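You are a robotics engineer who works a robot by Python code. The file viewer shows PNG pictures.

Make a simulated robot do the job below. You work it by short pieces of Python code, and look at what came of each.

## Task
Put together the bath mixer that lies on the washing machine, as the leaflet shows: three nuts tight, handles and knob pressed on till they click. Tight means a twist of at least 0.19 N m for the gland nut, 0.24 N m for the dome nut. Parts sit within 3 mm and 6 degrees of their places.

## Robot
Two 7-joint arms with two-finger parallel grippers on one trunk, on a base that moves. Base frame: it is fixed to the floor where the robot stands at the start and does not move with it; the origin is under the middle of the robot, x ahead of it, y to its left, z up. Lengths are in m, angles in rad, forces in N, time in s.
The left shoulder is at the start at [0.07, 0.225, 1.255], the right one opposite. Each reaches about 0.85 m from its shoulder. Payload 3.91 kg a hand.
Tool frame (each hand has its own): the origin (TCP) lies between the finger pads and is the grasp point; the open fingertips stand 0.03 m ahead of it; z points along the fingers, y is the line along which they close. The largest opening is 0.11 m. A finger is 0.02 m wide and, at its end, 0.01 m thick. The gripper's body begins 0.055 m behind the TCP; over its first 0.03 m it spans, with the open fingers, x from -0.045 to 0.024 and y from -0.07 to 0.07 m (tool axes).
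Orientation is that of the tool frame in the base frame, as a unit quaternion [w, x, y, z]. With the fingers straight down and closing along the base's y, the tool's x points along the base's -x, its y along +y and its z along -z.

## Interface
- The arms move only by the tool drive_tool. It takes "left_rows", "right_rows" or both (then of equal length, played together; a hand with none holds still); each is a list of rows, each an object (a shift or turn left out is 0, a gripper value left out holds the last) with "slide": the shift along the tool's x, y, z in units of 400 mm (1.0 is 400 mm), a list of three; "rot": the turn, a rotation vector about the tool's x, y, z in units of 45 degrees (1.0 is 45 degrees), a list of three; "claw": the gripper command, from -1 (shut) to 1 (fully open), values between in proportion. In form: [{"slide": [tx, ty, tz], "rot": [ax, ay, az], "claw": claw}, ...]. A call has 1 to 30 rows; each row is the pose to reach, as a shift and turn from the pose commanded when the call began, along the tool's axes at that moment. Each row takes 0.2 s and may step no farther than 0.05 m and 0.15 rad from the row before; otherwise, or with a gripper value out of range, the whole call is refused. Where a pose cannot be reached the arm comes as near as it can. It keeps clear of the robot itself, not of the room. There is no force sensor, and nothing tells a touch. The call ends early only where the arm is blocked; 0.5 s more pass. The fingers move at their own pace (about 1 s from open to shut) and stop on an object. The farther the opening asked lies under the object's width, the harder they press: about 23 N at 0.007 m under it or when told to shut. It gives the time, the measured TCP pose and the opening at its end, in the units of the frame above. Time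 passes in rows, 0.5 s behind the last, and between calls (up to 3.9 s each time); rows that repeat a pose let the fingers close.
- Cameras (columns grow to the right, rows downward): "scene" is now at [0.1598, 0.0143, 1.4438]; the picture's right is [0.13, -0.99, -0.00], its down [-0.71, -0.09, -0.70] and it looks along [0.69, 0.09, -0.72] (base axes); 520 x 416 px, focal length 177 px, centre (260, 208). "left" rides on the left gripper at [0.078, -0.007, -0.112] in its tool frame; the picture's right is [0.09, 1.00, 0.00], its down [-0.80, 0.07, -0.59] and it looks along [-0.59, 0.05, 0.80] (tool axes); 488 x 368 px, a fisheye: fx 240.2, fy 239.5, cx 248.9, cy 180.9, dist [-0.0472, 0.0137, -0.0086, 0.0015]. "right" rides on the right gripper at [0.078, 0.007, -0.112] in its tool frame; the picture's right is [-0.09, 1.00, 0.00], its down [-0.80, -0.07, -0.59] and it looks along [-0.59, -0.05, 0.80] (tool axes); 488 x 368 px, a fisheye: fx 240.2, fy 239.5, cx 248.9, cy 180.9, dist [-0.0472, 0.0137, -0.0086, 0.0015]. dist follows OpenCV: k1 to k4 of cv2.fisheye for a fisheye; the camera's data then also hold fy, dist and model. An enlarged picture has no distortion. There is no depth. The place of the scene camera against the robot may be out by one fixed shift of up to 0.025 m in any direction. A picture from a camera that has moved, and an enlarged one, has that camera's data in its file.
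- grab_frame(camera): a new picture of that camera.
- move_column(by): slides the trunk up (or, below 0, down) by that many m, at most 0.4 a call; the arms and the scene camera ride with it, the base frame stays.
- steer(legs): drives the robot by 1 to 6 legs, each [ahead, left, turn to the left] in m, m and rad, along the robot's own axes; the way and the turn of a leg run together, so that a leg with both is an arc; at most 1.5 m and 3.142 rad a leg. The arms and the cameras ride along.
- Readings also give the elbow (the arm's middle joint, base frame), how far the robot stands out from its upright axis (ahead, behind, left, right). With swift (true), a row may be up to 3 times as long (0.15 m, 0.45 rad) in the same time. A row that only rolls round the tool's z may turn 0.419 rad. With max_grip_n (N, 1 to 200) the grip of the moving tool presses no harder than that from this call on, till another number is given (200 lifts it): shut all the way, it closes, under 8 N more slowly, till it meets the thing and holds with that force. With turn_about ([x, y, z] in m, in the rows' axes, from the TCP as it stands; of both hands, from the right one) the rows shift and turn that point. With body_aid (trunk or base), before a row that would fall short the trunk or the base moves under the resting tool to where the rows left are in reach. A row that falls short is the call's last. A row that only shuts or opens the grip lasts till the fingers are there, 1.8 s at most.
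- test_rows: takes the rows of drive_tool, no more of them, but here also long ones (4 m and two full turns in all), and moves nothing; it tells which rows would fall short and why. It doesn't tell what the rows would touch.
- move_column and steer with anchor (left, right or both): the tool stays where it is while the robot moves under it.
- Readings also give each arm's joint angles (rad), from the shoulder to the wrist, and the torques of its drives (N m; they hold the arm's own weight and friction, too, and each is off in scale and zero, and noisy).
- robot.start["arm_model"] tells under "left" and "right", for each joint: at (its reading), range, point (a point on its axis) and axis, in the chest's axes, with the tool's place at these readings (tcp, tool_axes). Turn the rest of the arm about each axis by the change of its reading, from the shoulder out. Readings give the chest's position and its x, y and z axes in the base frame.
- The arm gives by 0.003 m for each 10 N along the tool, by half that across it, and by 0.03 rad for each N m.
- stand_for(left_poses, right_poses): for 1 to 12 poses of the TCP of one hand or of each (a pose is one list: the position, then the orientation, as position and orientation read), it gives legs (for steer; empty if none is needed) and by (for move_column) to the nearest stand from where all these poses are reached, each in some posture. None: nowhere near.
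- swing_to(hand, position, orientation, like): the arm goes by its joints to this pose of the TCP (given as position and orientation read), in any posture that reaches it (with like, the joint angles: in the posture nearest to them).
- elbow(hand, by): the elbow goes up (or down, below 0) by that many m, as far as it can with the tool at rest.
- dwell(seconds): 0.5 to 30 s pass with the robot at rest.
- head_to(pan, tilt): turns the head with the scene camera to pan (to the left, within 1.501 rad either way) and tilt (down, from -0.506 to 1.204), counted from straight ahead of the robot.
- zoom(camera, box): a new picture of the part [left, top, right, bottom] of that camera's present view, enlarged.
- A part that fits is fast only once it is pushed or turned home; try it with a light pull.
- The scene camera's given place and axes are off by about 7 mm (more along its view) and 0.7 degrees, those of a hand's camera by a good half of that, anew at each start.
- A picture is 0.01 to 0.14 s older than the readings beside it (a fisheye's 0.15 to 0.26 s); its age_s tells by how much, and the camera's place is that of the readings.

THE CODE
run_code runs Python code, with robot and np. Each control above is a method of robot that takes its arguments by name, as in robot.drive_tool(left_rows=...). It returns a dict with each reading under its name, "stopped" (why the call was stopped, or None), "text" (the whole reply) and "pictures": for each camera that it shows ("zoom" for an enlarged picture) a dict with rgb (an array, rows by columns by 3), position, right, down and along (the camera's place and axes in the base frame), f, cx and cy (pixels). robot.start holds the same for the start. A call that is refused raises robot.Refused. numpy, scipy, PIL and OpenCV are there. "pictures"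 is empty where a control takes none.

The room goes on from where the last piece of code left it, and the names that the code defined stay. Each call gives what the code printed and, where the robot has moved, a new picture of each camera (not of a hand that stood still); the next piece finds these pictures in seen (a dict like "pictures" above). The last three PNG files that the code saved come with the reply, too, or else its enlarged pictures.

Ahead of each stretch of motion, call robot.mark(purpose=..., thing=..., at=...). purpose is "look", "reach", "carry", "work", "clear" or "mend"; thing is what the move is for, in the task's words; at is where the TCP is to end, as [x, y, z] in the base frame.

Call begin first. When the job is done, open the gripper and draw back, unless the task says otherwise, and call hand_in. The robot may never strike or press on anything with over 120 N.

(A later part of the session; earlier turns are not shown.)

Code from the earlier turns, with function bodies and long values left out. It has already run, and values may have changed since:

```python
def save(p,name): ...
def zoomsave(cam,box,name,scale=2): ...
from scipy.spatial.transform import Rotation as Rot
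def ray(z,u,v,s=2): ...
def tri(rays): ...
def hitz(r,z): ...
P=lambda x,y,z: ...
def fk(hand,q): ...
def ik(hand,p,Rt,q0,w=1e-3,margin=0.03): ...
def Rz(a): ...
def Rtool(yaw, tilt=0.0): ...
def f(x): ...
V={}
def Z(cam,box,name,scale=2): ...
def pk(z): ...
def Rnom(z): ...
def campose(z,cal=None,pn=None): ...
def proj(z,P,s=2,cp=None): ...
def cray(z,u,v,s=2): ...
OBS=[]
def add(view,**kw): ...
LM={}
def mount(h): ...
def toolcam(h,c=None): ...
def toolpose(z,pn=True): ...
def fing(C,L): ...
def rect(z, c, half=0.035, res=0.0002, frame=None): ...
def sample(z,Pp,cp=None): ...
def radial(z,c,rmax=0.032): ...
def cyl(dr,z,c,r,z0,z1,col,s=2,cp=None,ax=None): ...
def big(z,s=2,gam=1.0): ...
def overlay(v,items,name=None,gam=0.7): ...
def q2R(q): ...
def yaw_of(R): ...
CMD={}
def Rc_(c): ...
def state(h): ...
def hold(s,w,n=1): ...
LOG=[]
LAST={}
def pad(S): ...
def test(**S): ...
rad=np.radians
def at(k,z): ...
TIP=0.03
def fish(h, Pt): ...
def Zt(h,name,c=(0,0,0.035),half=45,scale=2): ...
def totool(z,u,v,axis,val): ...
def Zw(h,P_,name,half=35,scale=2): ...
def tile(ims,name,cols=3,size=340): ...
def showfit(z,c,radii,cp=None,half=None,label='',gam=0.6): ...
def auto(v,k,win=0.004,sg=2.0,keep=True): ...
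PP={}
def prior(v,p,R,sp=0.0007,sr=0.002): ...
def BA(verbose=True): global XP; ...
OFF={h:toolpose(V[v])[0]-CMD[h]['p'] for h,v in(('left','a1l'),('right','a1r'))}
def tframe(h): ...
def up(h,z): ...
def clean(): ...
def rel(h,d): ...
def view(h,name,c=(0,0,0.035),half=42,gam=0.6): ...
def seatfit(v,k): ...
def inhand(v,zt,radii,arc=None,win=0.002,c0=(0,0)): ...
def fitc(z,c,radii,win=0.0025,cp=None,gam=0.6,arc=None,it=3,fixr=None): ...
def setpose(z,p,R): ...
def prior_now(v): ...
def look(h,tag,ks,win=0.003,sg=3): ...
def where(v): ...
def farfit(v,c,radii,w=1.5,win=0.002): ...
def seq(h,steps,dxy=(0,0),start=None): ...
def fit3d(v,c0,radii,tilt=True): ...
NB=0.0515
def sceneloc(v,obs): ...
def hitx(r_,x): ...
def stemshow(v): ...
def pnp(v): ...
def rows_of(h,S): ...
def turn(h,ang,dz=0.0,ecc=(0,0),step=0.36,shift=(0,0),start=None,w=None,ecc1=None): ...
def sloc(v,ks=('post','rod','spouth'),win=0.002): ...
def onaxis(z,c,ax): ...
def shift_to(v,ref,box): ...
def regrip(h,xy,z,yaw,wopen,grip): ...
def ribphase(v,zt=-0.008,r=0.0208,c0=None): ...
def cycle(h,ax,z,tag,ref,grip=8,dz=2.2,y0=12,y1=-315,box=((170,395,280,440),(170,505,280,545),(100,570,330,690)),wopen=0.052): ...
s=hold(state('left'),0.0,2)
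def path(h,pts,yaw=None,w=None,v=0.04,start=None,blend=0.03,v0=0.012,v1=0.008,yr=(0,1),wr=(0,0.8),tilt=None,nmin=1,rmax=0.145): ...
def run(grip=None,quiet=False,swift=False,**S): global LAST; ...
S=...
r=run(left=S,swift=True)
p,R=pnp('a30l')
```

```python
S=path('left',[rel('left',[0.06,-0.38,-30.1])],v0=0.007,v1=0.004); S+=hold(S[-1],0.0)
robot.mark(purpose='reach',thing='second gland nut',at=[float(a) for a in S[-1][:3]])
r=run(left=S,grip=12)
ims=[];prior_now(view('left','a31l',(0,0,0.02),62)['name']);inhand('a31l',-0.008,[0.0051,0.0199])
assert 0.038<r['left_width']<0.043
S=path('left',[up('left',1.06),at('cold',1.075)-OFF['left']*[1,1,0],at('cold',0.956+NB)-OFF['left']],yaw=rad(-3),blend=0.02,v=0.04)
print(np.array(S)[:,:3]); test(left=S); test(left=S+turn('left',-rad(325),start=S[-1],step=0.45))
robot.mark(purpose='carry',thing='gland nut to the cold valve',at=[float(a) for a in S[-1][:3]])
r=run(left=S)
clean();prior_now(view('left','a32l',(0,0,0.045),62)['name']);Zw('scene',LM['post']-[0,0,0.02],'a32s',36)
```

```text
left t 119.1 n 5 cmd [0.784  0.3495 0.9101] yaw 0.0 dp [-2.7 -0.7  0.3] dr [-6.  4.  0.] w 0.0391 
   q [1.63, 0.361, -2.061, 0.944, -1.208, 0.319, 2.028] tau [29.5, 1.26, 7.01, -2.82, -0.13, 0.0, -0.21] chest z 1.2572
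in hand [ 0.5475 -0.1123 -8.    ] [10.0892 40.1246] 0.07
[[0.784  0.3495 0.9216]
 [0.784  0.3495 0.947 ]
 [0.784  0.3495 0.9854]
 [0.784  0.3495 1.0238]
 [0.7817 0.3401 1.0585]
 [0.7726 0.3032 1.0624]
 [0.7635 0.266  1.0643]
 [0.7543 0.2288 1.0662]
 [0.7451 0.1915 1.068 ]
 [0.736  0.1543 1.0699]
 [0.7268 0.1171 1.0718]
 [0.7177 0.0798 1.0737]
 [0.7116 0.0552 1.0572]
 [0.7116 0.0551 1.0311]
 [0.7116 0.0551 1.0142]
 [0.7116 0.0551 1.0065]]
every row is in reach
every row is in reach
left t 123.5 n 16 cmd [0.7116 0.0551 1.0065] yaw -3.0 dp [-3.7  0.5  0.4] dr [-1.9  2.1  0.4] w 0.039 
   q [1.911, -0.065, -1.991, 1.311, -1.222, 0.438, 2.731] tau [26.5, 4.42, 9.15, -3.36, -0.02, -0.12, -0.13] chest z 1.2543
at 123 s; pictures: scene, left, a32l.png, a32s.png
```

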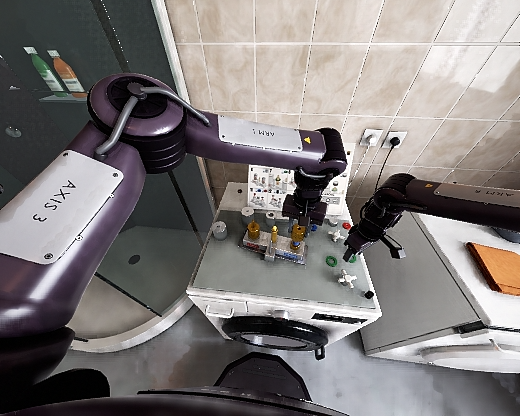

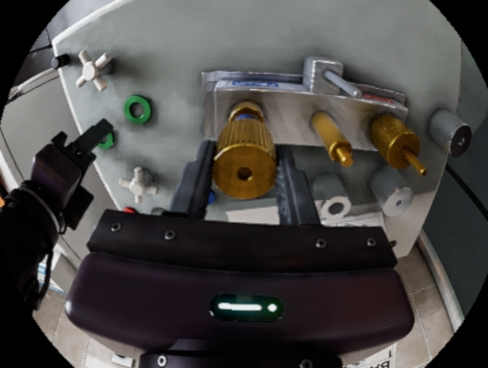

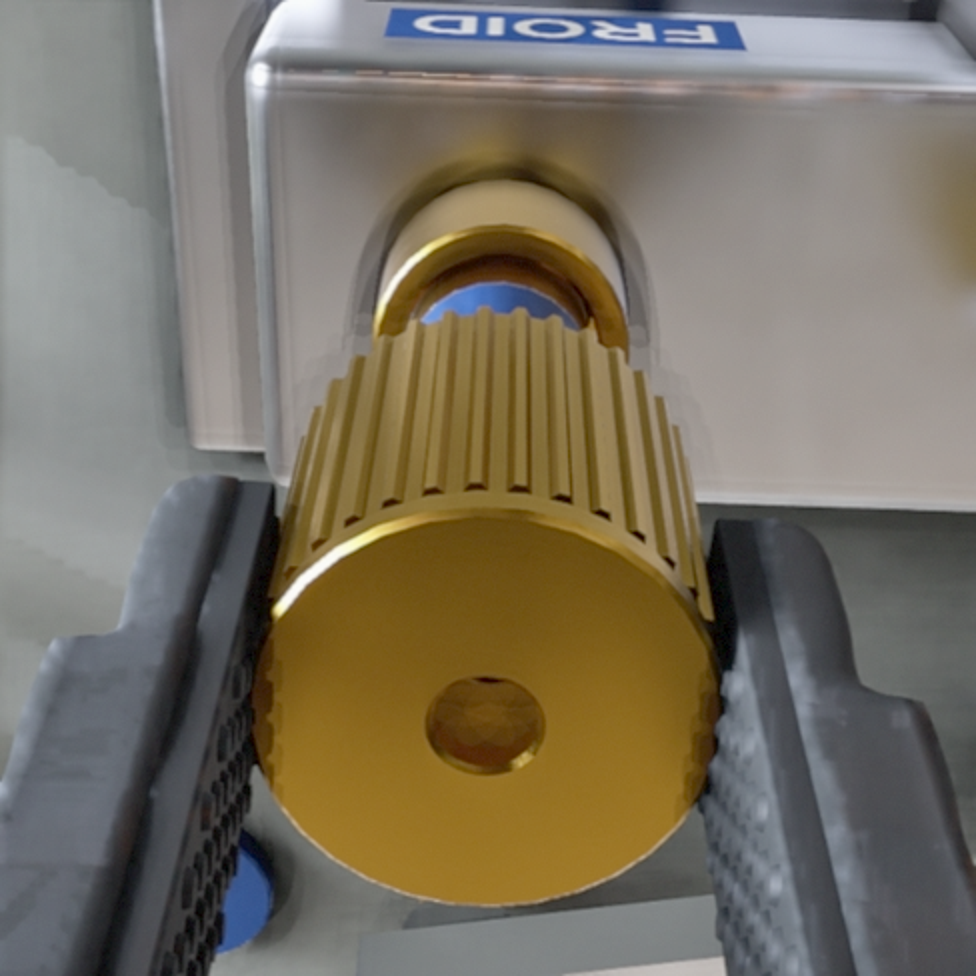

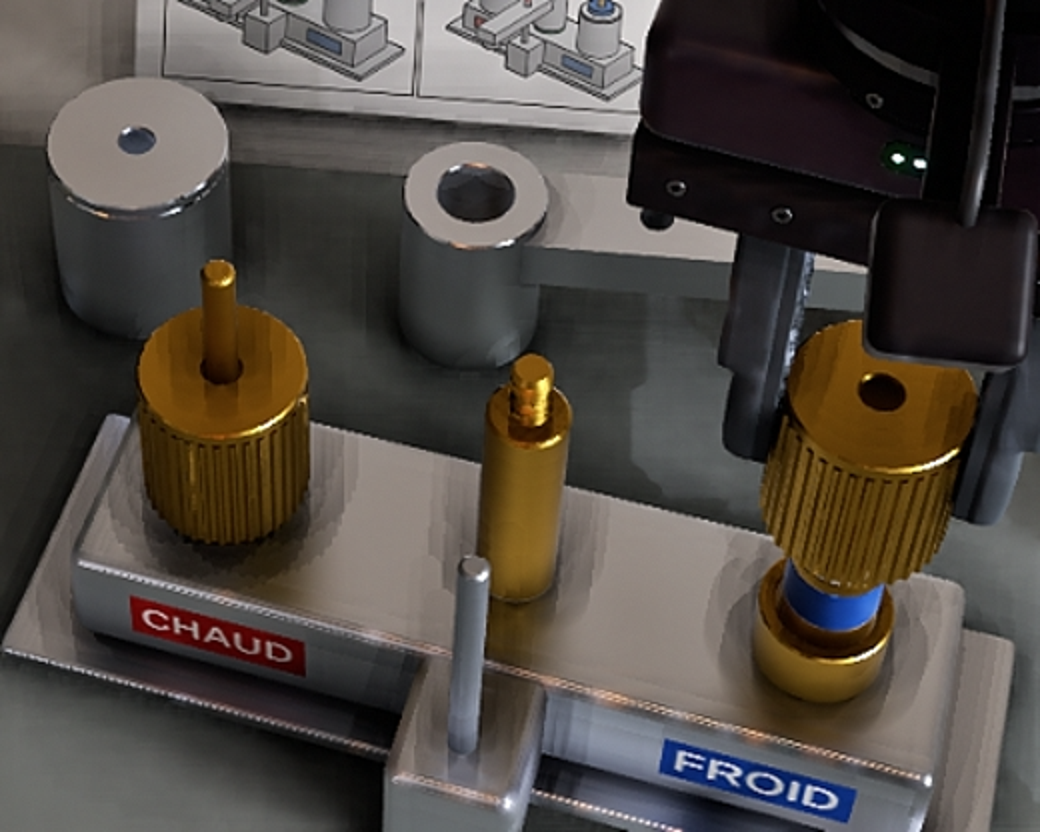

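```python
ims=look('left','a32l',['g1','h1','h2','post','spout','shr1'])
pnp('a32l')
Zw('left',LM['cold'],'a32l_cold',26,1)
z=V['a32l_cold']; a0=np.pi+CMD['left']['yaw']
c,rr,e=fitc(z,LM['cold'],[0.0152],win=0.001,arc=(a0-1.2,a0+1.2)); print('seat rim',(c-LM['cold'])*1e3); ims.append(showfit(z,c,rr))
b=inhand('a32l',-0.008,[0.0051,0.0199]); print('nut-seat',(b-LM['cold'])*1e3)
print(sceneloc('a32s',dict(post=(532,371),rod=(474,568),spout=(476,192),shr2=(137,140))),'nut',hitx(cray(V['a32s'],882,391),b[0]),b)
print(sceneloc('a30s',dict(post=(532,370),rod=(474,566),spout=(476,190),shr2=(137,137),spouth=(656,215))),'stem C',hitx(cray(V['a30s'],871,426),LM['cold'][0]),'stem H',hitx(cray(V['a30s'],219,269),LM['hot'][0]),'nut H',hitx(cray(V['a30s'],222,368),LM['hot'][0]))
clean();tile(ims,'fits',4,260)
```

```text
a32l_g1 g1 d [-0.18  1.13  0.  ] dia [21.46 37.27] err 0.1
a32l_h1 h1 d [0.07 0.97 0.  ] dia [17.32] err 0.1
a32l_h2 h2 d [0.12 0.11 0.  ] dia [17.74] err 0.09
a32l_post post d [0.63 1.27 0.  ] dia [7.9] err 0.03
a32l_spout spout d [1.12 1.02 0.  ] dia [21.11 40.02] err 0.12
a32l_shr1 shr1 d [1.9  3.27 0.  ] dia [ 9.91 50.89] err 0.21
  pnp [-0.5  0.3 -0.1 -0.8  1.1 -0.1 -0.6  0.2  0.3  0.3 -0.3 -1. ] sd [0.31 0.33 0.24 1.05 1.34 0.95]
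a32l tcp [0.7088 0.0542 1.0067] z axis [-0.0012 -0.0022 -1.    ] yaw -2.86 off [-2.78 -0.95  0.24]
seat rim [-0.2604  0.3017  0.    ]
in hand [ 0.5526 -0.0108 -8.    ] [10.2881 40.2221] 0.08
nut-seat [-0.1342 -0.3092 81.5376]
[ 0.6 -1.3  0.1  0.1 -0.3  1.3 -0.4 -0. ] nut [0.7094 0.0542 0.9998] [0.7094 0.0541 0.9987]
[ 0.8 -1.8  0.5  0.4 -1.   0.8 -0.6  0.1  0.1  0.5] stem C [0.7095 0.0546 0.9868] stem H [0.7092 0.2042 0.9873] nut H [0.7092 0.2046 0.9505]
at 123 s; pictures: fits.png
```

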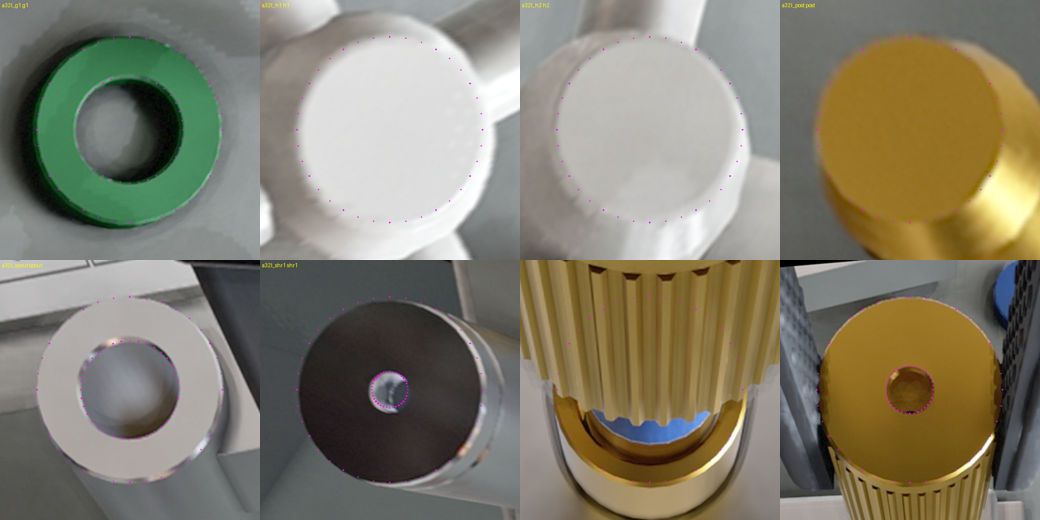

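```python
S=seq('left',[3,6,9,13,19,26,32,36,38.5,40.5],(0.0,0.45))
robot.mark(purpose='carry',thing='gland nut onto the cold valve',at=[float(a) for a in S[-1][:3]])
r=run(left=S)
clean();prior_now(view('left','a33l',(0,0,0.02),66)['name']);ims=look('left','a33l',['g1','h1','h2','post']);pnp('a33l');b=inhand('a33l',-0.008,[0.0199]);print(b,(b-LM['cold'])*1e3)
Zw('scene',LM['post']-[0,0,0.02],'a33s',36);print(r["left joints allow a turn about the tool's z of"])
```

```text
left t 125.8 n 10 cmd [0.7116 0.0556 0.966 ] yaw -3.0 dp [-4.1  1.   1. ] dr [-3.9  4.1  0.4] w 0.039 
   q [1.843, -0.08, -2.042, 1.295, -1.159, 0.391, 2.744] tau [27.17, 4.21, 8.66, -3.22, -0.04, -0.16, -0.19] chest z 1.2538
a33l_g1 g1 d [-0.76  1.52  0.  ] dia [21.45 37.06] err 0.1
a33l_h1 h1 d [-0.44  1.03  0.  ] dia [17.98] err 0.11
a33l_h2 h2 d [-0.96  0.61  0.  ] dia [17.71] err 0.15
a33l_post post d [0.11 1.22 0.  ] dia [7.98] err 0.03
  pnp [-0.8  0.2  0.3 -0.4  0.9  0.5 -0.5 -0. ] sd [0.32 0.41 0.27 1.49 1.58 1.32]
a33l tcp [0.7092 0.0548 0.9667] z axis [-0.0014 -0.0038 -1.    ] yaw -2.9 off [-2.39 -0.74  0.68]
in hand [ 0.4539 -0.0209 -8.    ] [39.9702] 0.1
[0.7096 0.0548 0.9587] [ 0.1519  0.3341 41.4813]
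[2.618, -0.349]
at 126 s; pictures: scene, left, a33l.png, a33s.png
```

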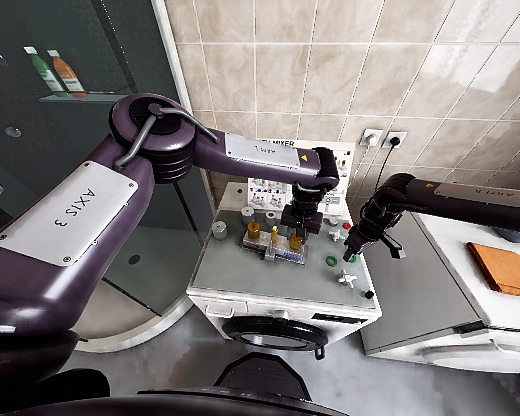

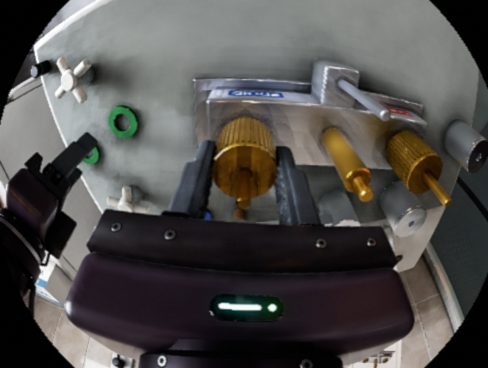

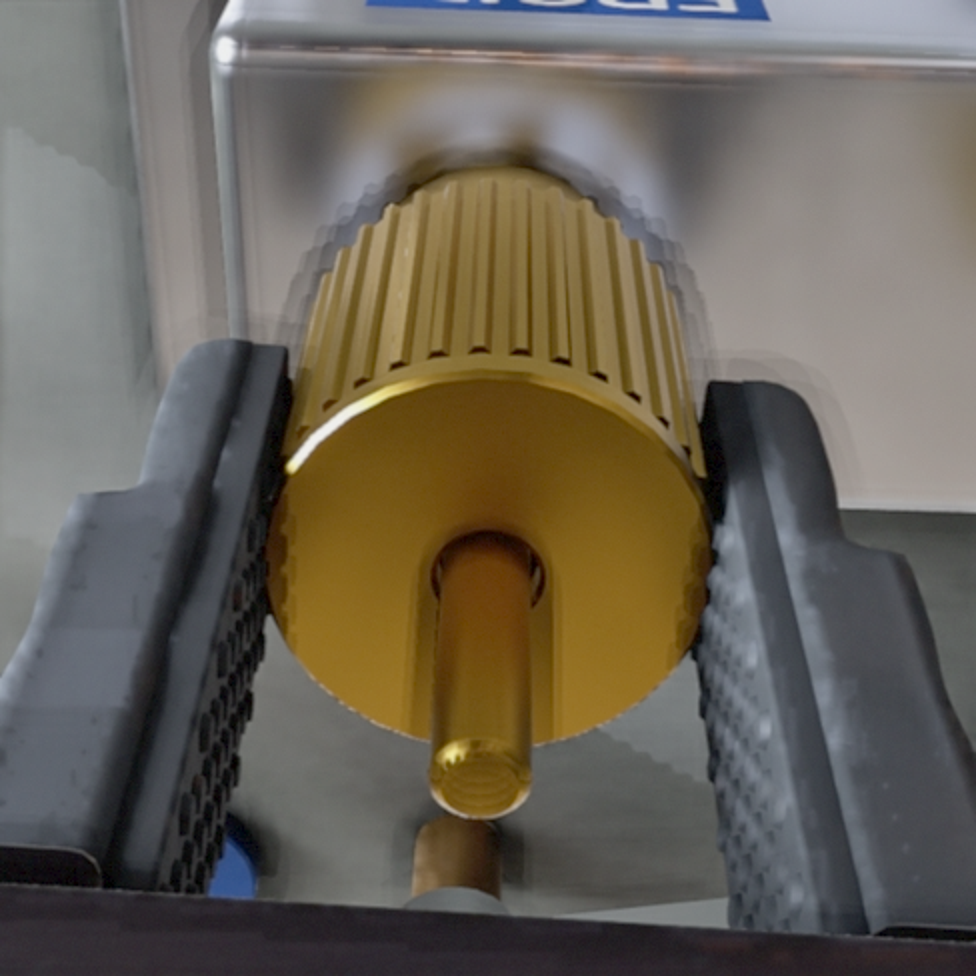

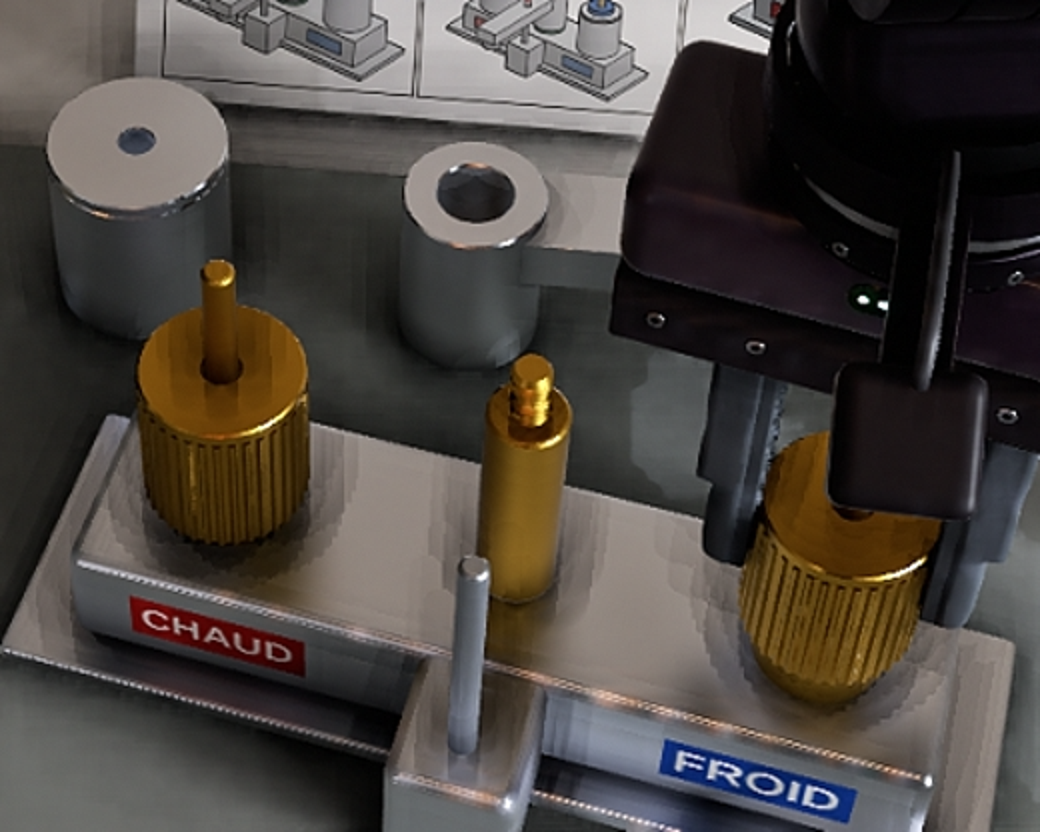

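```python
def turn_stroke(h,ang,**k): return turn(h,rad(ang),step=0.38,**k)
S=seq('left',[1.2,2.2],(-0.1,-0.2)); S+=turn_stroke('left',-325,dz=1.4,ecc=(0.45,-0.05),start=S[-1])
test(left=S)
print(LAST['left_elbow'],LAST['right_elbow'],LAST['right_position'])
q=np.array(LAST['left_joint angles']); ch=np.array(LAST['chest position']); CA=np.array(LAST['chest axes'])
print(fk('left',q)[2]@CA+ch); print(fk('right',np.array(LAST['right_joint angles']))[2]@CA+ch)
```

```text
every row is in reach
[0.528, 0.2721, 1.3253] [0.5683, -0.3368, 1.2908] [0.7465, -0.1428, 0.9024]
[[0.2497 0.1933 1.2543]
 [0.2379 0.2622 1.2545]
 [0.3242 0.2697 1.2786]
 [0.5299 0.2698 1.3255]
 [0.6773 0.0452 1.2283]
 [0.7043 0.0549 1.1589]
 [0.7043 0.0548 1.1039]]
[[ 0.3021 -0.1123  1.2536]
 [ 0.3139 -0.1813  1.2535]
 [ 0.3868 -0.2323  1.267 ]
 [ 0.5684 -0.3371  1.29  ]
 [ 0.7348 -0.1392  1.1684]
 [ 0.7428 -0.1443  1.0941]
 [ 0.7428 -0.1444  1.0391]]
at 126 s; pictures: scene
```

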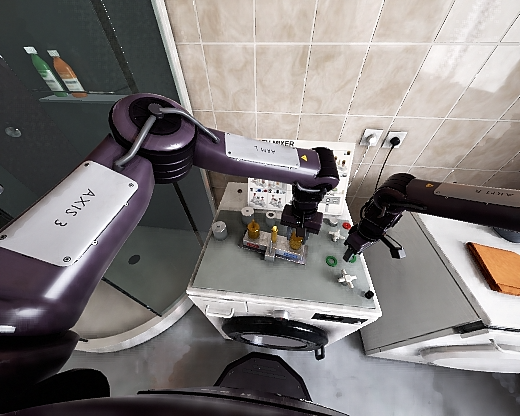

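```python
robot.mark(purpose='work',thing='screw on the cold gland nut',at=[0.7095,0.0544,0.963])
r=run(left=S)
print(r["left joints allow a turn about the tool's z of"])
clean();prior_now(view('left','a34l',(0,0,0.02),66)['name']);ims=[];inhand('a34l',-0.008,[0.0199]);Zw('scene',LM['post']-[0,0,0.02],'a34s',36)
```

```text
left t 129.7 n 18 cmd [0.7115 0.0551 0.9624] yaw -328.0 dp [-3.3 -0.8  1.1] dr [-0.6  1.9 -1.1] w 0.0391 
   q [2.033, -0.192, -2.327, 1.377, -0.796, 0.59, -2.695] tau [24.86, 4.55, 6.74, -4.62, 0.34, 0.01, -0.22] chest z 1.2538
[0.524, -6.109]
in hand [ 0.285  0.009 -8.   ] [39.8064] 0.1
at 130 s; pictures: scene, left, a34l.png, a34s.png
```

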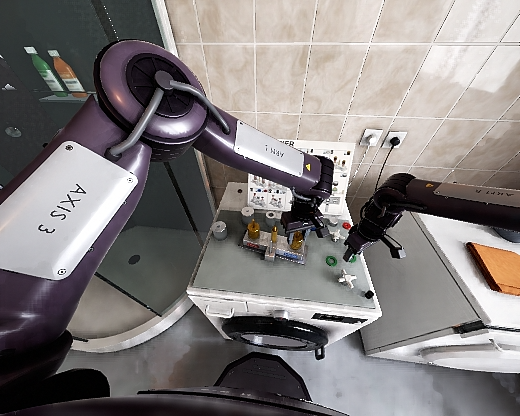

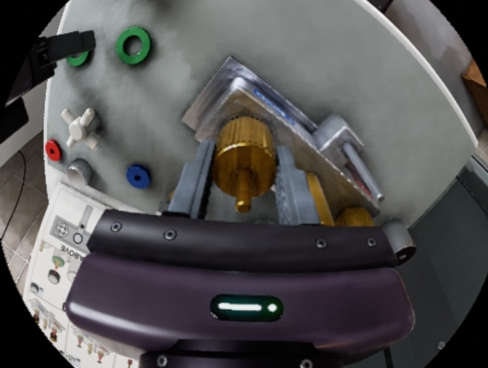

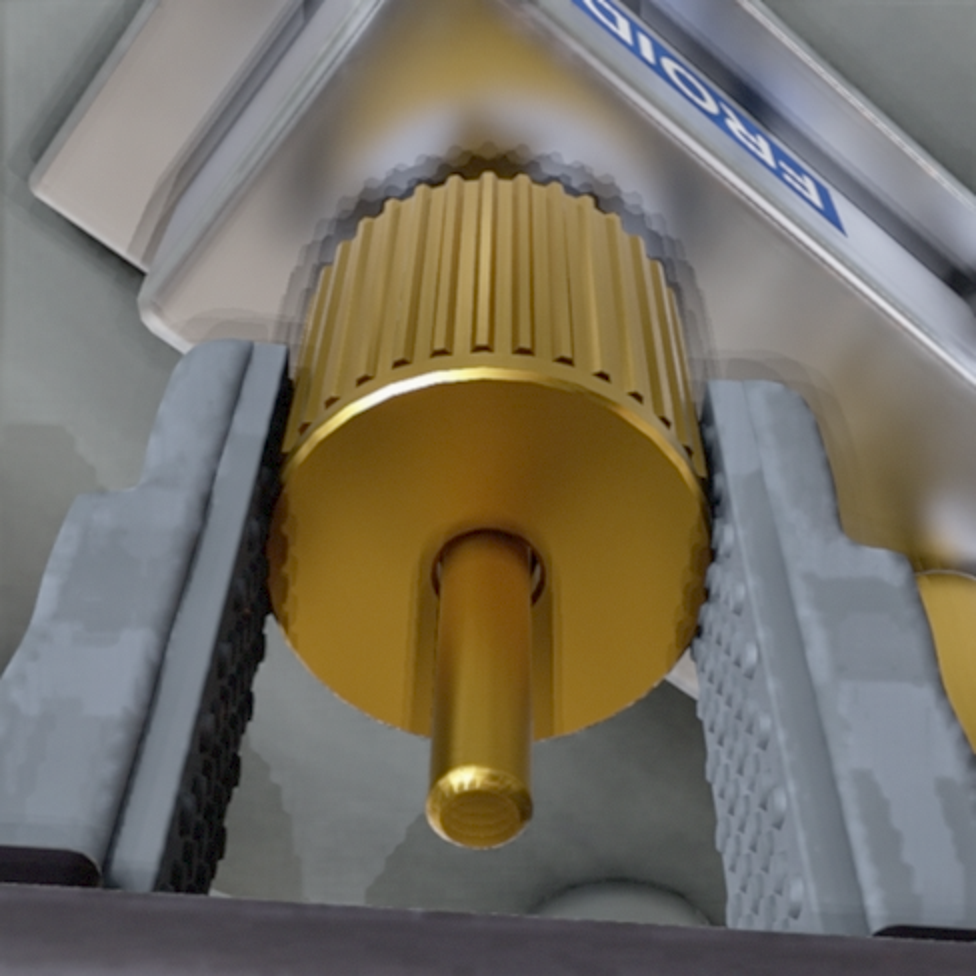

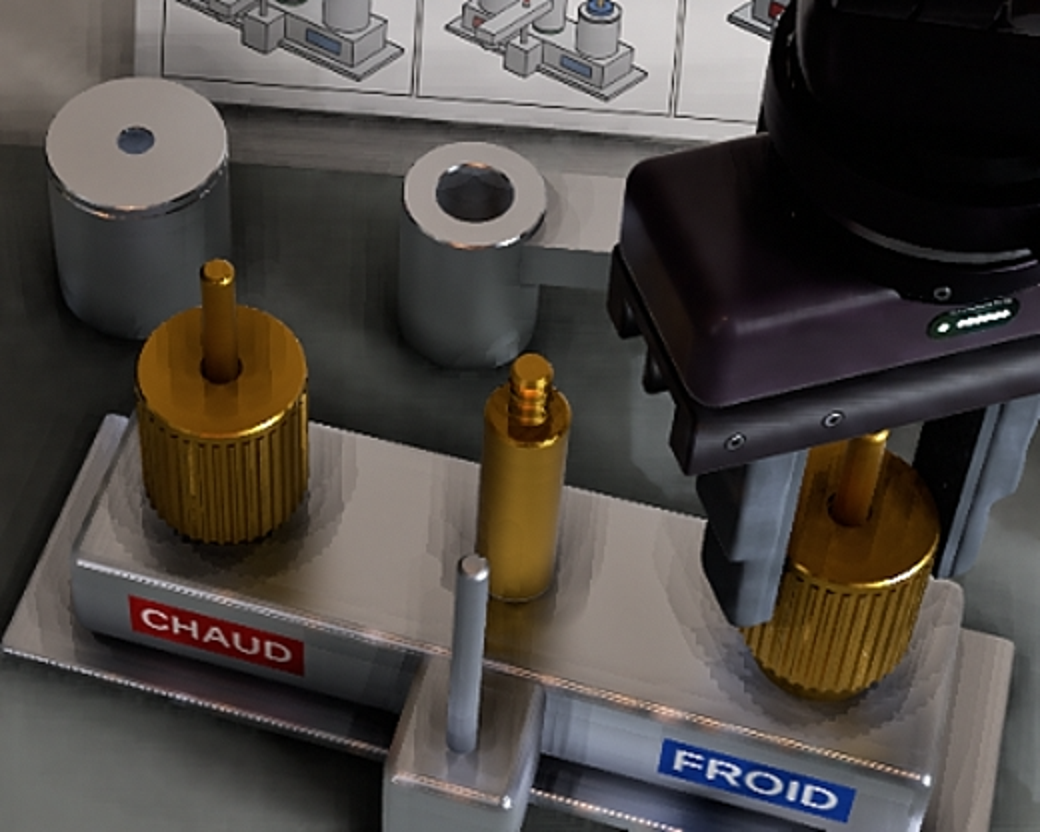

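```python
AXC=np.array([0.7117,0.0551])
def nutheight(tag,k):
    v=tag+'l'; prior_now(Zt('left',v,(0,0,0.02),66,1)['name']); 
    global ims
    ims=look('left',v,['g1','discB','h2']); p,R=pnp(v)
    z=V[v]; c,rr,e=fitc(z,at(k,p[2]-0.008),[0.0199],win=0.003); t=onaxis(z,c,LM[k]); x=fit3d(v,[0,0,-0.008],[0.0199],False); print('nut top: on axis',t[2],'by size',p[2]+x[2])
    Zw('scene',LM['post']-[0,0,0.02],tag+'s',36,1)
nutheight('a34x','cold')
for tag,z0 in(('a35',0.9626),('a36',0.961)):
    regrip('left',AXC,z0,rad(-2),0.052,12)
    r=run(left=turn_stroke('left',-327,dz=1.8))
    nutheight(tag,'cold'); print([shift_to(tag+'s','a34s',b) for b in((800,550,925,600),(650,720,880,800))])
    if r['left_joint torques'][6]<-0.32: break
clean();big(V[tag+'s']).save('s.png')
```

```text
a34xl_g1 g1 d [-3.26  0.48  0.  ] dia [20.93 37.14] err 0.29
a34xl_discB discB d [-2.82 -4.39  0.  ] dia [ 8.2  32.18] err 0.22
a34xl_h2 h2 d [-3.71 -3.63  0.  ] dia [17.37] err 0.34
  pnp [-8.2 -1.9  1.9  2.9  2.1  3.1] sd [0.52 0.8  0.57 1.69 1.71 3.67]
a34xl tcp [0.7094 0.0566 0.9644] z axis [ 0.0011  0.0005 -1.    ] yaw 32.52 off [-2.15  1.52  1.99]
a34xl [ 0.41 -0.04 -8.28] tilt deg [ 0. -0.] 88 63.9
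nut top: on axis 0.9585431858007457 by size 0.9561053181946653
left t 135.0 n 18 cmd [0.7117 0.0551 0.9626] yaw -2.0 dp [-3.  -0.6  0.9] dr [-1.9  6.  -5.1] w 0.0391 
   q [1.74, -0.059, -1.918, 1.237, -1.285, 0.276, 2.667] tau [26.14, 2.22, 8.98, -2.58, 0.16, 0.0, -0.25] chest z 1.2554
left t 138.8 n 17 cmd [0.7117 0.0551 0.9608] yaw -329.0 dp [-2.3 -0.3  1. ] dr [ 0.   0.  -0.7] w 0.0391 
   q [2.026, -0.188, -2.321, 1.375, -0.806, 0.583, -2.719] tau [22.35, 3.18, 6.69, -3.06, 0.35, 0.4, -0.24] chest z 1.2544
a35l_g1 g1 d [-3.3   0.38  0.  ] dia [20.98 37.09] err 0.28
a35l_discB discB d [-1.5  -3.28  0.  ] dia [ 9.   32.05] err 0.31
a35l_h2 h2 d [-4.07 -3.5   0.  ] dia [17.96] err 0.33
  pnp [-7.6 -0.5  1.4  0.4  2.2  5.2] sd [0.47 0.7  0.45 1.72 1.59 3.17]
a35l tcp [0.7102 0.0563 0.9621] z axis [ 0.001   0.0011 -1.    ] yaw 31.45 off [-1.49  1.19  1.33]
a35l [-0.14 -0.04 -7.99] tilt deg [ 0. -0.] 94 66.9
nut top: on axis 0.9563548657419274 by size 0.9541366022532132
[(array([0.5, 4.5]), 0.92), (array([1. , 1.5]), 0.94)]
left t 144.3 n 18 cmd [0.7117 0.0551 0.961 ] yaw -2.0 dp [-2.1 -0.4  0.4] dr [-0.1 -6.  -3.1] w 0.0407 
   q [1.73, -0.054, -1.902, 1.243, -1.293, 0.25, 2.669] tau [25.59, 2.02, 9.62, -1.1, 0.03, 0.22, -0.1] chest z 1.255
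left t 148.0 n 17 cmd [0.7117 0.0551 0.9592] yaw -329.0 dp [-2.7 -1.   1.9] dr [ 0.3  6.3 -4.5] w 0.0402 
   q [2.007, -0.185, -2.309, 1.363, -0.827, 0.574, -2.738] tau [25.31, 4.21, 6.57, -5.12, 0.28, -0.03, -0.21] chest z 1.2556
a36l_g1 g1 d [-3.93  0.06  0.  ] dia [20.79 37.41] err 0.32
a36l_discB discB d [-0.85 -3.27  0.  ] dia [ 8.37 32.22] err 0.28
a36l_h2 h2 d [-3.28 -3.6   0.  ] dia [17.49] err 0.31
  pnp [-7.5  0.7  1.3 -0.3  1.5  3.4] sd [0.54 0.73 0.48 1.67 1.8  3.47]
a36l tcp [0.7108 0.0561 0.9606] z axis [-0.0028  0.0008 -1.    ] yaw 31.45 off [-0.89  1.    1.37]
a36l [ 0.53  0.   -7.28] tilt deg [-0. -0.] 95 52.4
nut top: on axis 0.9570496413293513 by size 0.9532869458451537
[(array([-1.,  7.]), 0.94), (array([0.5, 0. ]), 0.99)]
at 148 s; pictures: scene, left, s.png
```

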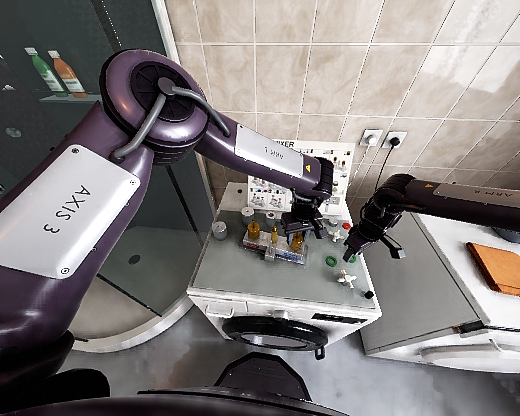

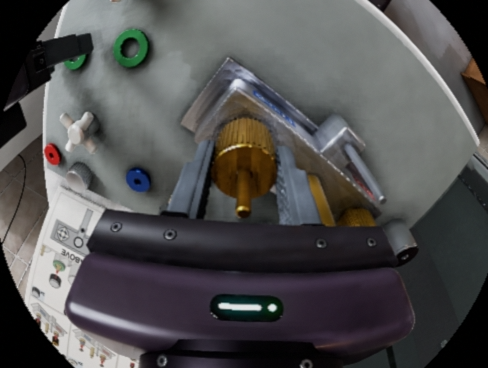

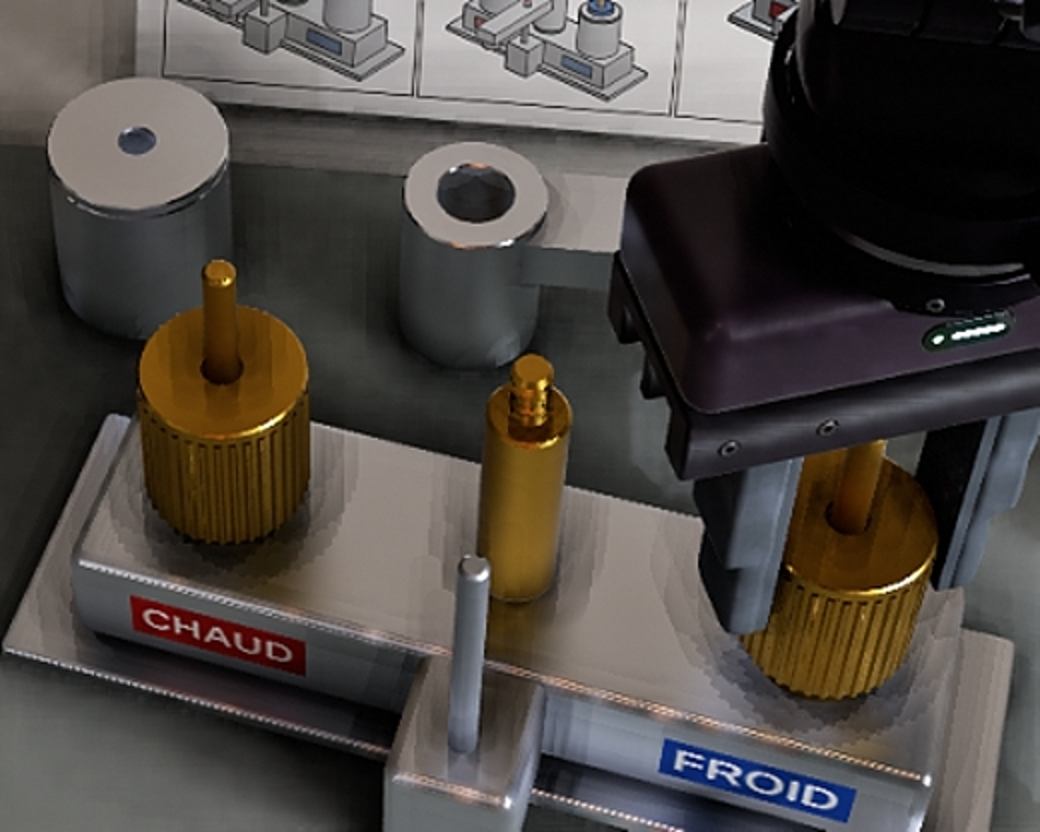

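```python
OBS[:]=[o for o in OBS if o[0][:3] not in('a34','a35','a36')]
prior_now('a36l'); ims=look('left','a36l',['g1','discB','h2','discR'],win=0.012); 
PP[pk(V['a36l'])][1][:]=[(p0,R0_,0.002,0.02) for p0,R0_,_,_ in PP[pk(V['a36l'])][1]]
p,R=pnp('a36l'); print(toolpose(V['a36l'],False)[0],np.degrees(yaw_of(toolpose(V['a36l'],False)[1])))
z=V['a36l']; c,rr,e=fitc(z,at('cold',0.953),[0.0199],win=0.004); print(c,onaxis(z,c,LM['cold']))
print(sceneloc('a36s',dict(post=(533,371),rod=(474,568),spout=(476,192),shr2=(137,140))),'nut C',hitx(cray(V['a36s'],851,517),LM['cold'][0]),'nut H',hitx(cray(V['a36s'],222,369),LM['hot'][0]))
clean();tile(ims,'fits',4,260)
```

```text
a36l_g1 g1 d [-5.47 -0.29  0.  ] dia [21.53 37.26] err 0.08
a36l_discB discB d [-1.28 -6.33  0.  ] dia [ 8.86 32.  ] err 0.06
a36l_h2 h2 d [-5.32 -5.63  0.  ] dia [18.11] err 0.12
a36l_discR discR d [-6.57 -9.91  0.  ] dia [ 9.22 31.2 ] err 0.14
  pnp [-1.9 -0.7 -0.3 -0.1  0.7  0.7  1.5  0.8] sd [0.65 0.79 0.67 2.5  2.49 2.79]
a36l tcp [0.7096 0.0548 0.9601] z axis [-0.0044 -0.0003 -1.    ] yaw 33.44 off [-2.15 -0.32  0.88]
[0.7078 0.0541 0.9586] 30.840396166810486
[0.7098 0.0553 0.953 ] [0.7092 0.0548 0.9541]
[-0.2 -1.3  0.4 -0.1 -0.2  1.4 -0.   0.1] nut C [0.7095 0.0541 0.9534] nut H [0.7092 0.2046 0.951 ]
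at 148 s; pictures: fits.png
```

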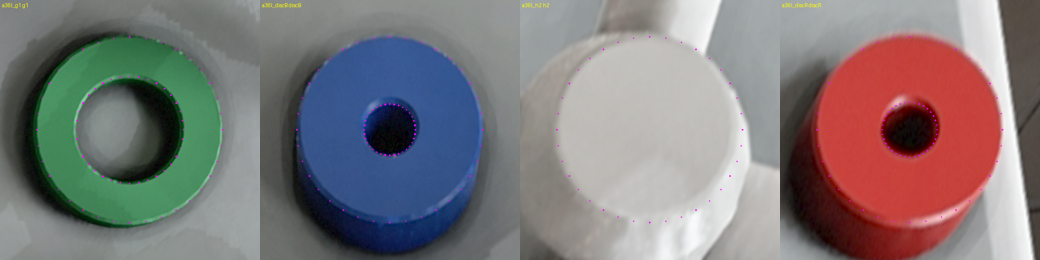

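```python
r=run(left=hold(state('left'),0.052))
prior_now(Zt('left','a37l',(0,0,0.02),66,1)['name']); ims=look('left','a37l',['g1','discB','h2','discR'],win=0.012)
PP[pk(V['a37l'])][1][:]=[(p0,R0_,0.002,0.02) for p0,R0_,_,_ in PP[pk(V['a37l'])][1]]
p,R=pnp('a37l'); print(V['a37l']['age_s'],V['a36l']['age_s'])
s1=state('left'); S=turn('left',rad(-2)-s1[3],dz=(s1[2]-0.9603)*1e3,step=0.40); S+=hold(S[-1],0.0)
r=run(left=S,grip=12)
r=run(left=turn_stroke('left',-327,dz=1.7))
Zw('scene',LM['post']-[0,0,0.02],'a37s',36,1); print([shift_to('a37s','a36s',b) for b in((800,555,925,605),(650,720,880,800))])
clean();big(V['a37s']).save('s.png')
```

```text
left t 148.7 n 1 cmd [0.7117 0.0551 0.9592] yaw -329.0 dp [-2.3 -1.9  1.6] dr [-0.2  8.2 -4.5] w 0.0521 
   q [2.007, -0.187, -2.309, 1.361, -0.827, 0.578, -2.738] tau [24.93, 4.65, 5.92, -4.62, -0.06, -0.04, -0.14] chest z 1.2556
a37l_g1 g1 d [1.07 0.23 0.  ] dia [21.5  37.17] err 0.09
a37l_discB discB d [1.23 0.81 0.  ] dia [ 8.78 32.03] err 0.05
a37l_h2 h2 d [ 1.44 -0.14  0.  ] dia [17.9] err 0.1
a37l_discR discR d [2.4  0.08 0.  ] dia [ 8.91 31.38] err 0.14
  pnp [-0.2 -0.6 -0.6  0.2  1.   0.5  0.   0.1] sd [0.59 0.63 0.66 2.33 2.34 1.83]
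a37l tcp [0.7096 0.0536 0.9603] z axis [-0.0049  0.0006 -1.    ] yaw 30.79 off [-2.07 -1.45  1.07]
0.162 0.175
left t 153.6 n 17 cmd [0.7117 0.0551 0.9603] yaw -2.0 dp [-3.1 -0.8 -0.4] dr [-1.9  6.   0.9] w 0.0408 
   q [1.723, -0.054, -1.894, 1.232, -1.306, 0.255, 2.66] tau [26.12, 2.27, 9.09, -2.59, 0.18, -0.14, -0.18] chest z 1.2548
left t 157.4 n 17 cmd [0.7117 0.0551 0.9586] yaw -329.0 dp [-3.4 -0.3  0.6] dr [-1.1  3.9 -2.6] w 0.0408 
   q [1.995, -0.176, -2.295, 1.36, -0.845, 0.56, -2.751] tau [25.69, 4.11, 6.98, -4.61, 0.33, -0.1, -0.2] chest z 1.2555
[(array([-1.,  4.]), 0.92), (array([-1. ,  0.5]), 0.95)]
at 157 s; pictures: scene, s.png
```

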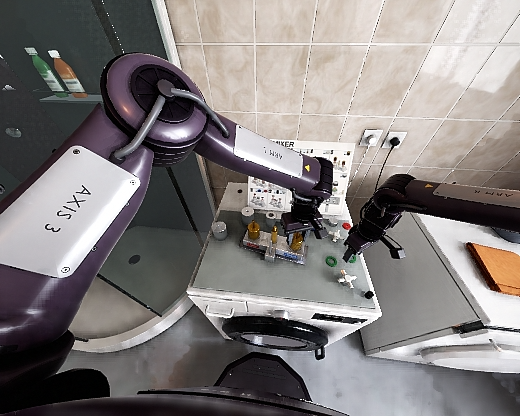

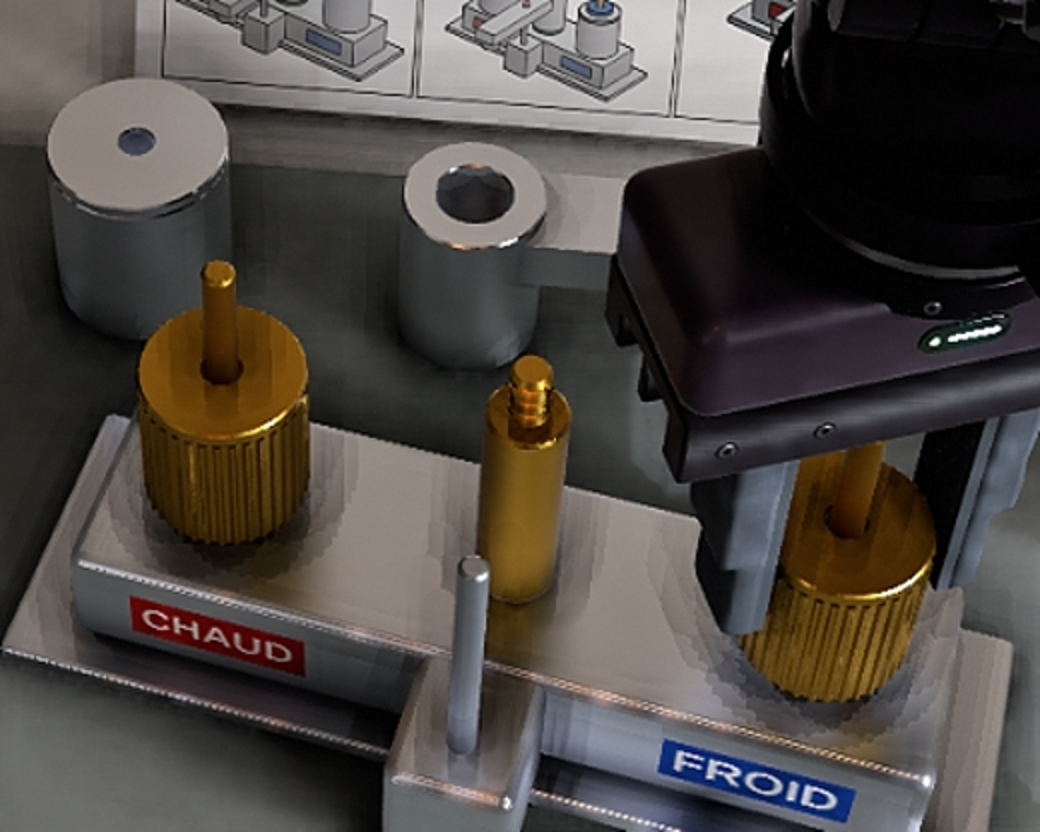

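```python
regrip('left',AXC,0.959,rad(-2),0.052,20)
robot.mark(purpose='work',thing='tighten the cold gland nut',at=[0.7095,0.0544,0.959])
def tighten(h,first,lim,base,sign,goal,pitch=1.5,mid=40,fine=12):
    a=first
    while True:
        left=(CMD[h]['yaw']-rad(lim))
        if left<rad(3): return False
        a=min(a,np.degrees(left))
        r=run(**{h:turn(h,-rad(a),dz=pitch*a/360,step=0.38 if a>60 else 0.2 if a>20 else 0.09)})
        tq=sign*(r[h+'_joint torques'][6]-base); print('   twist',round(tq,2))
        if tq>=goal: return True
        a=fine if tq>0.13 else mid
print(tighten('left',170,-335,-0.165,-1,0.30))
Zw('scene',LM['post']-[0,0,0.02],'a38s',36,1); print([shift_to('a38s','a36s',b) for b in((800,555,925,605),(650,720,880,800))])
clean();big(V['a38s']).save('s.png')
```

```text
left t 162.7 n 18 cmd [0.7117 0.0551 0.959 ] yaw -2.0 dp [-2.4 -1.6  0.9] dr [0.1 6.  2.9] w 0.0397 
   q [1.714, -0.054, -1.885, 1.225, -1.314, 0.244, 2.658] tau [26.17, 2.82, 9.79, -2.09, 0.32, -0.2, -0.17] chest z 1.2539
left t 165.0 n 9 cmd [0.7117 0.0551 0.9583] yaw -172.0 dp [-2.8 -0.4  1.5] dr [1.7 4.1 2.4] w 0.0397 
   q [1.936, -0.141, -2.206, 1.333, -0.97, 0.503, -0.087] tau [25.53, 4.25, 7.46, -5.06, 0.43, -0.44, -0.36] chest z 1.2543
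   twist 0.19
left t 166.1 n 4 cmd [0.7117 0.0551 0.9582] yaw -184.0 dp [-3.3 -0.1  1.8] dr [ 2.1  1.9 13.8] w 0.0392 
   q [1.93, -0.14, -2.201, 1.328, -0.977, 0.499, -0.293] tau [26.28, 3.27, 7.63, -4.21, 0.42, -0.1, -0.61] chest z 1.255
   twist 0.44
True
[(array([-1. ,  6.5]), 0.8), (array([2., 1.]), 0.91)]
at 166 s; pictures: scene, left, s.png
```

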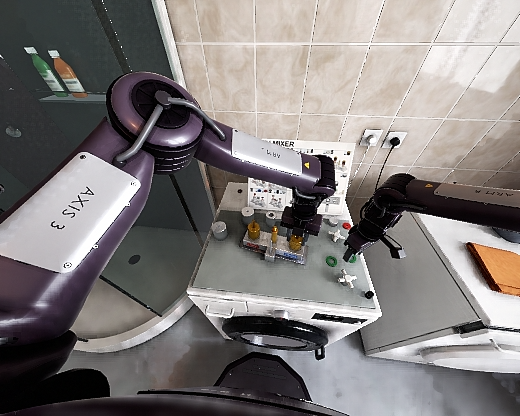

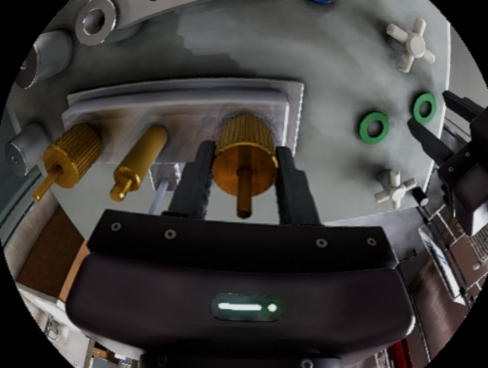

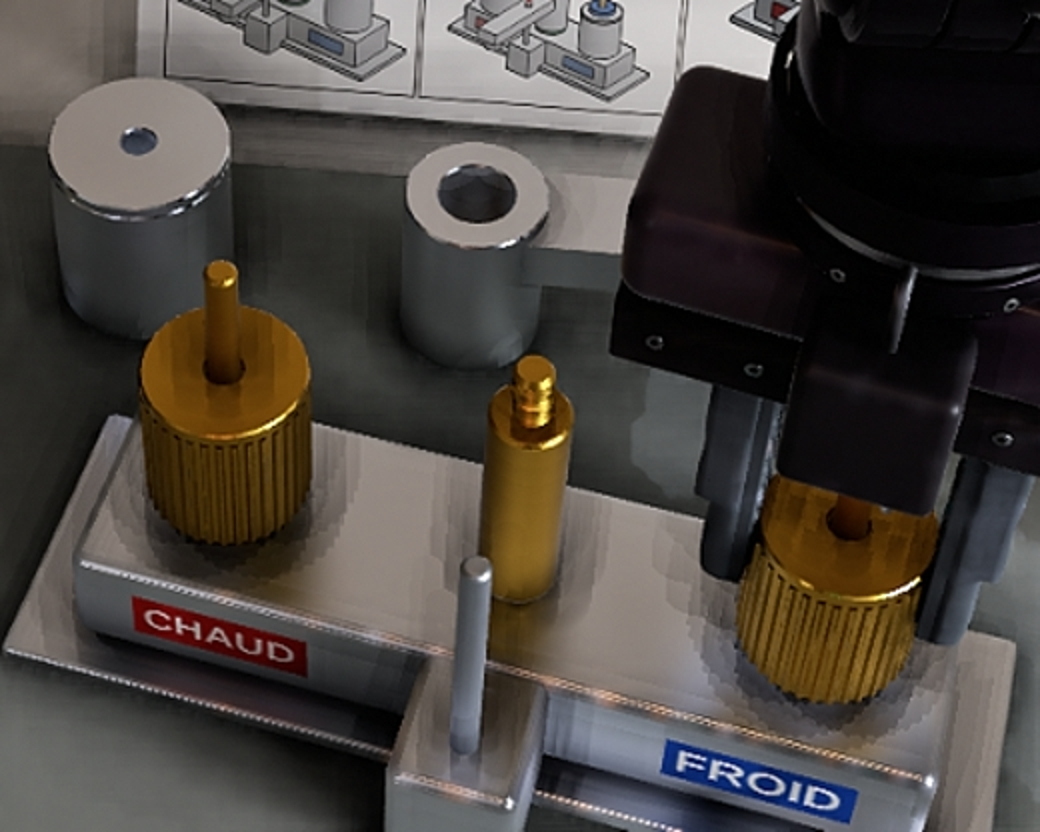

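```python
def settle(S,d=0.0015):
    # end with a small last step, so that the hand pictures show the final pose
    a,b=S[-2],S[-1]; L_=np.linalg.norm(b[:3]-a[:3])
    if L_>2*d: m=b+(a-b)*d/L_; return S[:-1]+[m,b]
    return S
OFF['left']=np.array([-0.0022,-0.0006,0.0008])
robot.mark(purpose='clear',thing='cold gland nut',at=[float(a) for a in up('left',1.04)])
r=run(left=hold(state('left'),0.056))
S=settle(path('left',[up('left',1.05),at('shr2',1.04)-OFF['left']*[1,1,0],at('shr2',LM['shr2'][2]+0.008+TIP)-OFF['left']],yaw=rad(-80),w=0.068,yr=(0.05,0.9),wr=(0.3,0.7),blend=0.025))
print(np.array(S)[:,:4]); test(left=S)
robot.mark(purpose='reach',thing='rear shroud',at=[float(a) for a in S[-1][:3]])
r=run(left=S)
clean();prior_now(view('left','a39l',(0,0,0.04),66)['name']);ims=[auto('a39l','shr2',sg=3)];p,R=pnp('a39l');print((LM['shr2']-p)*1e3)
Zw('scene',LM['post']-[0,0,0.02],'a39s',36)
```

```text
left t 167.1 n 1 cmd [0.7117 0.0551 0.9582] yaw -184.0 dp [-2.5 -0.4  1.7] dr [2.1 3.9 3.8] w 0.0563 
   q [1.932, -0.143, -2.204, 1.325, -0.976, 0.504, -0.302] tau [25.55, 4.65, 6.93, -3.83, 0.05, -0.11, -0.2] chest z 1.255
[[ 0.7117  0.0551  0.9654 -3.2086]
 [ 0.7117  0.0551  0.9813 -3.1414]
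 [ 0.7117  0.0551  1.0053 -3.056 ]
 [ 0.7118  0.0553  1.0293 -2.9551]
 [ 0.7172  0.0673  1.0476 -2.8412]
 [ 0.7271  0.089   1.0484 -2.7169]
 [ 0.737   0.1109  1.0473 -2.5848]
 [ 0.7469  0.1328  1.0463 -2.4474]
 [ 0.7568  0.1546  1.0452 -2.3073]
 [ 0.7667  0.1765  1.0442 -2.1673]
 [ 0.7766  0.1983  1.0431 -2.0297]
 [ 0.7865  0.2202  1.0421 -1.8972]
 [ 0.7964  0.242   1.041  -1.7724]
 [ 0.8049  0.2607  1.0306 -1.658 ]
 [ 0.8064  0.2641  1.0072 -1.5563]
 [ 0.8064  0.2641  0.9851 -1.4701]
 [ 0.8064  0.2641  0.9688 -1.402 ]
 [ 0.8064  0.2641  0.9582 -1.3963]
 [ 0.8064  0.2641  0.9549 -1.3963]
 [ 0.8064  0.2641  0.9534 -1.3963]]
every row is in reach
left t 172.1 n 20 cmd [0.8064 0.2641 0.9534] yaw -80.0 dp [-2.4 -1.6  1.2] dr [ 1.3  1.5 -3.2] w 0.0672 
   q [1.716, 0.148, -2.11, 0.885, -1.244, 0.431, 0.771] tau [30.0, 2.08, 6.31, -3.33, 0.0, -0.09, -0.14] chest z 1.2567
a39l shr2 d [-0.31  0.25  0.  ] dia [ 9.93 51.07] err 0.09
  pnp [0.3 0.2] sd [0.39 0.42 0.52 1.71 1.75 1.79]
a39l tcp [0.8044 0.2628 0.9543] z axis [-0.0013  0.0006 -1.    ] yaw -80.08 off [-2.03 -1.23  0.93]
[ -0.1728   0.6289 -38.1291]
at 172 s; pictures: scene, left, a39l.png, a39s.png
```

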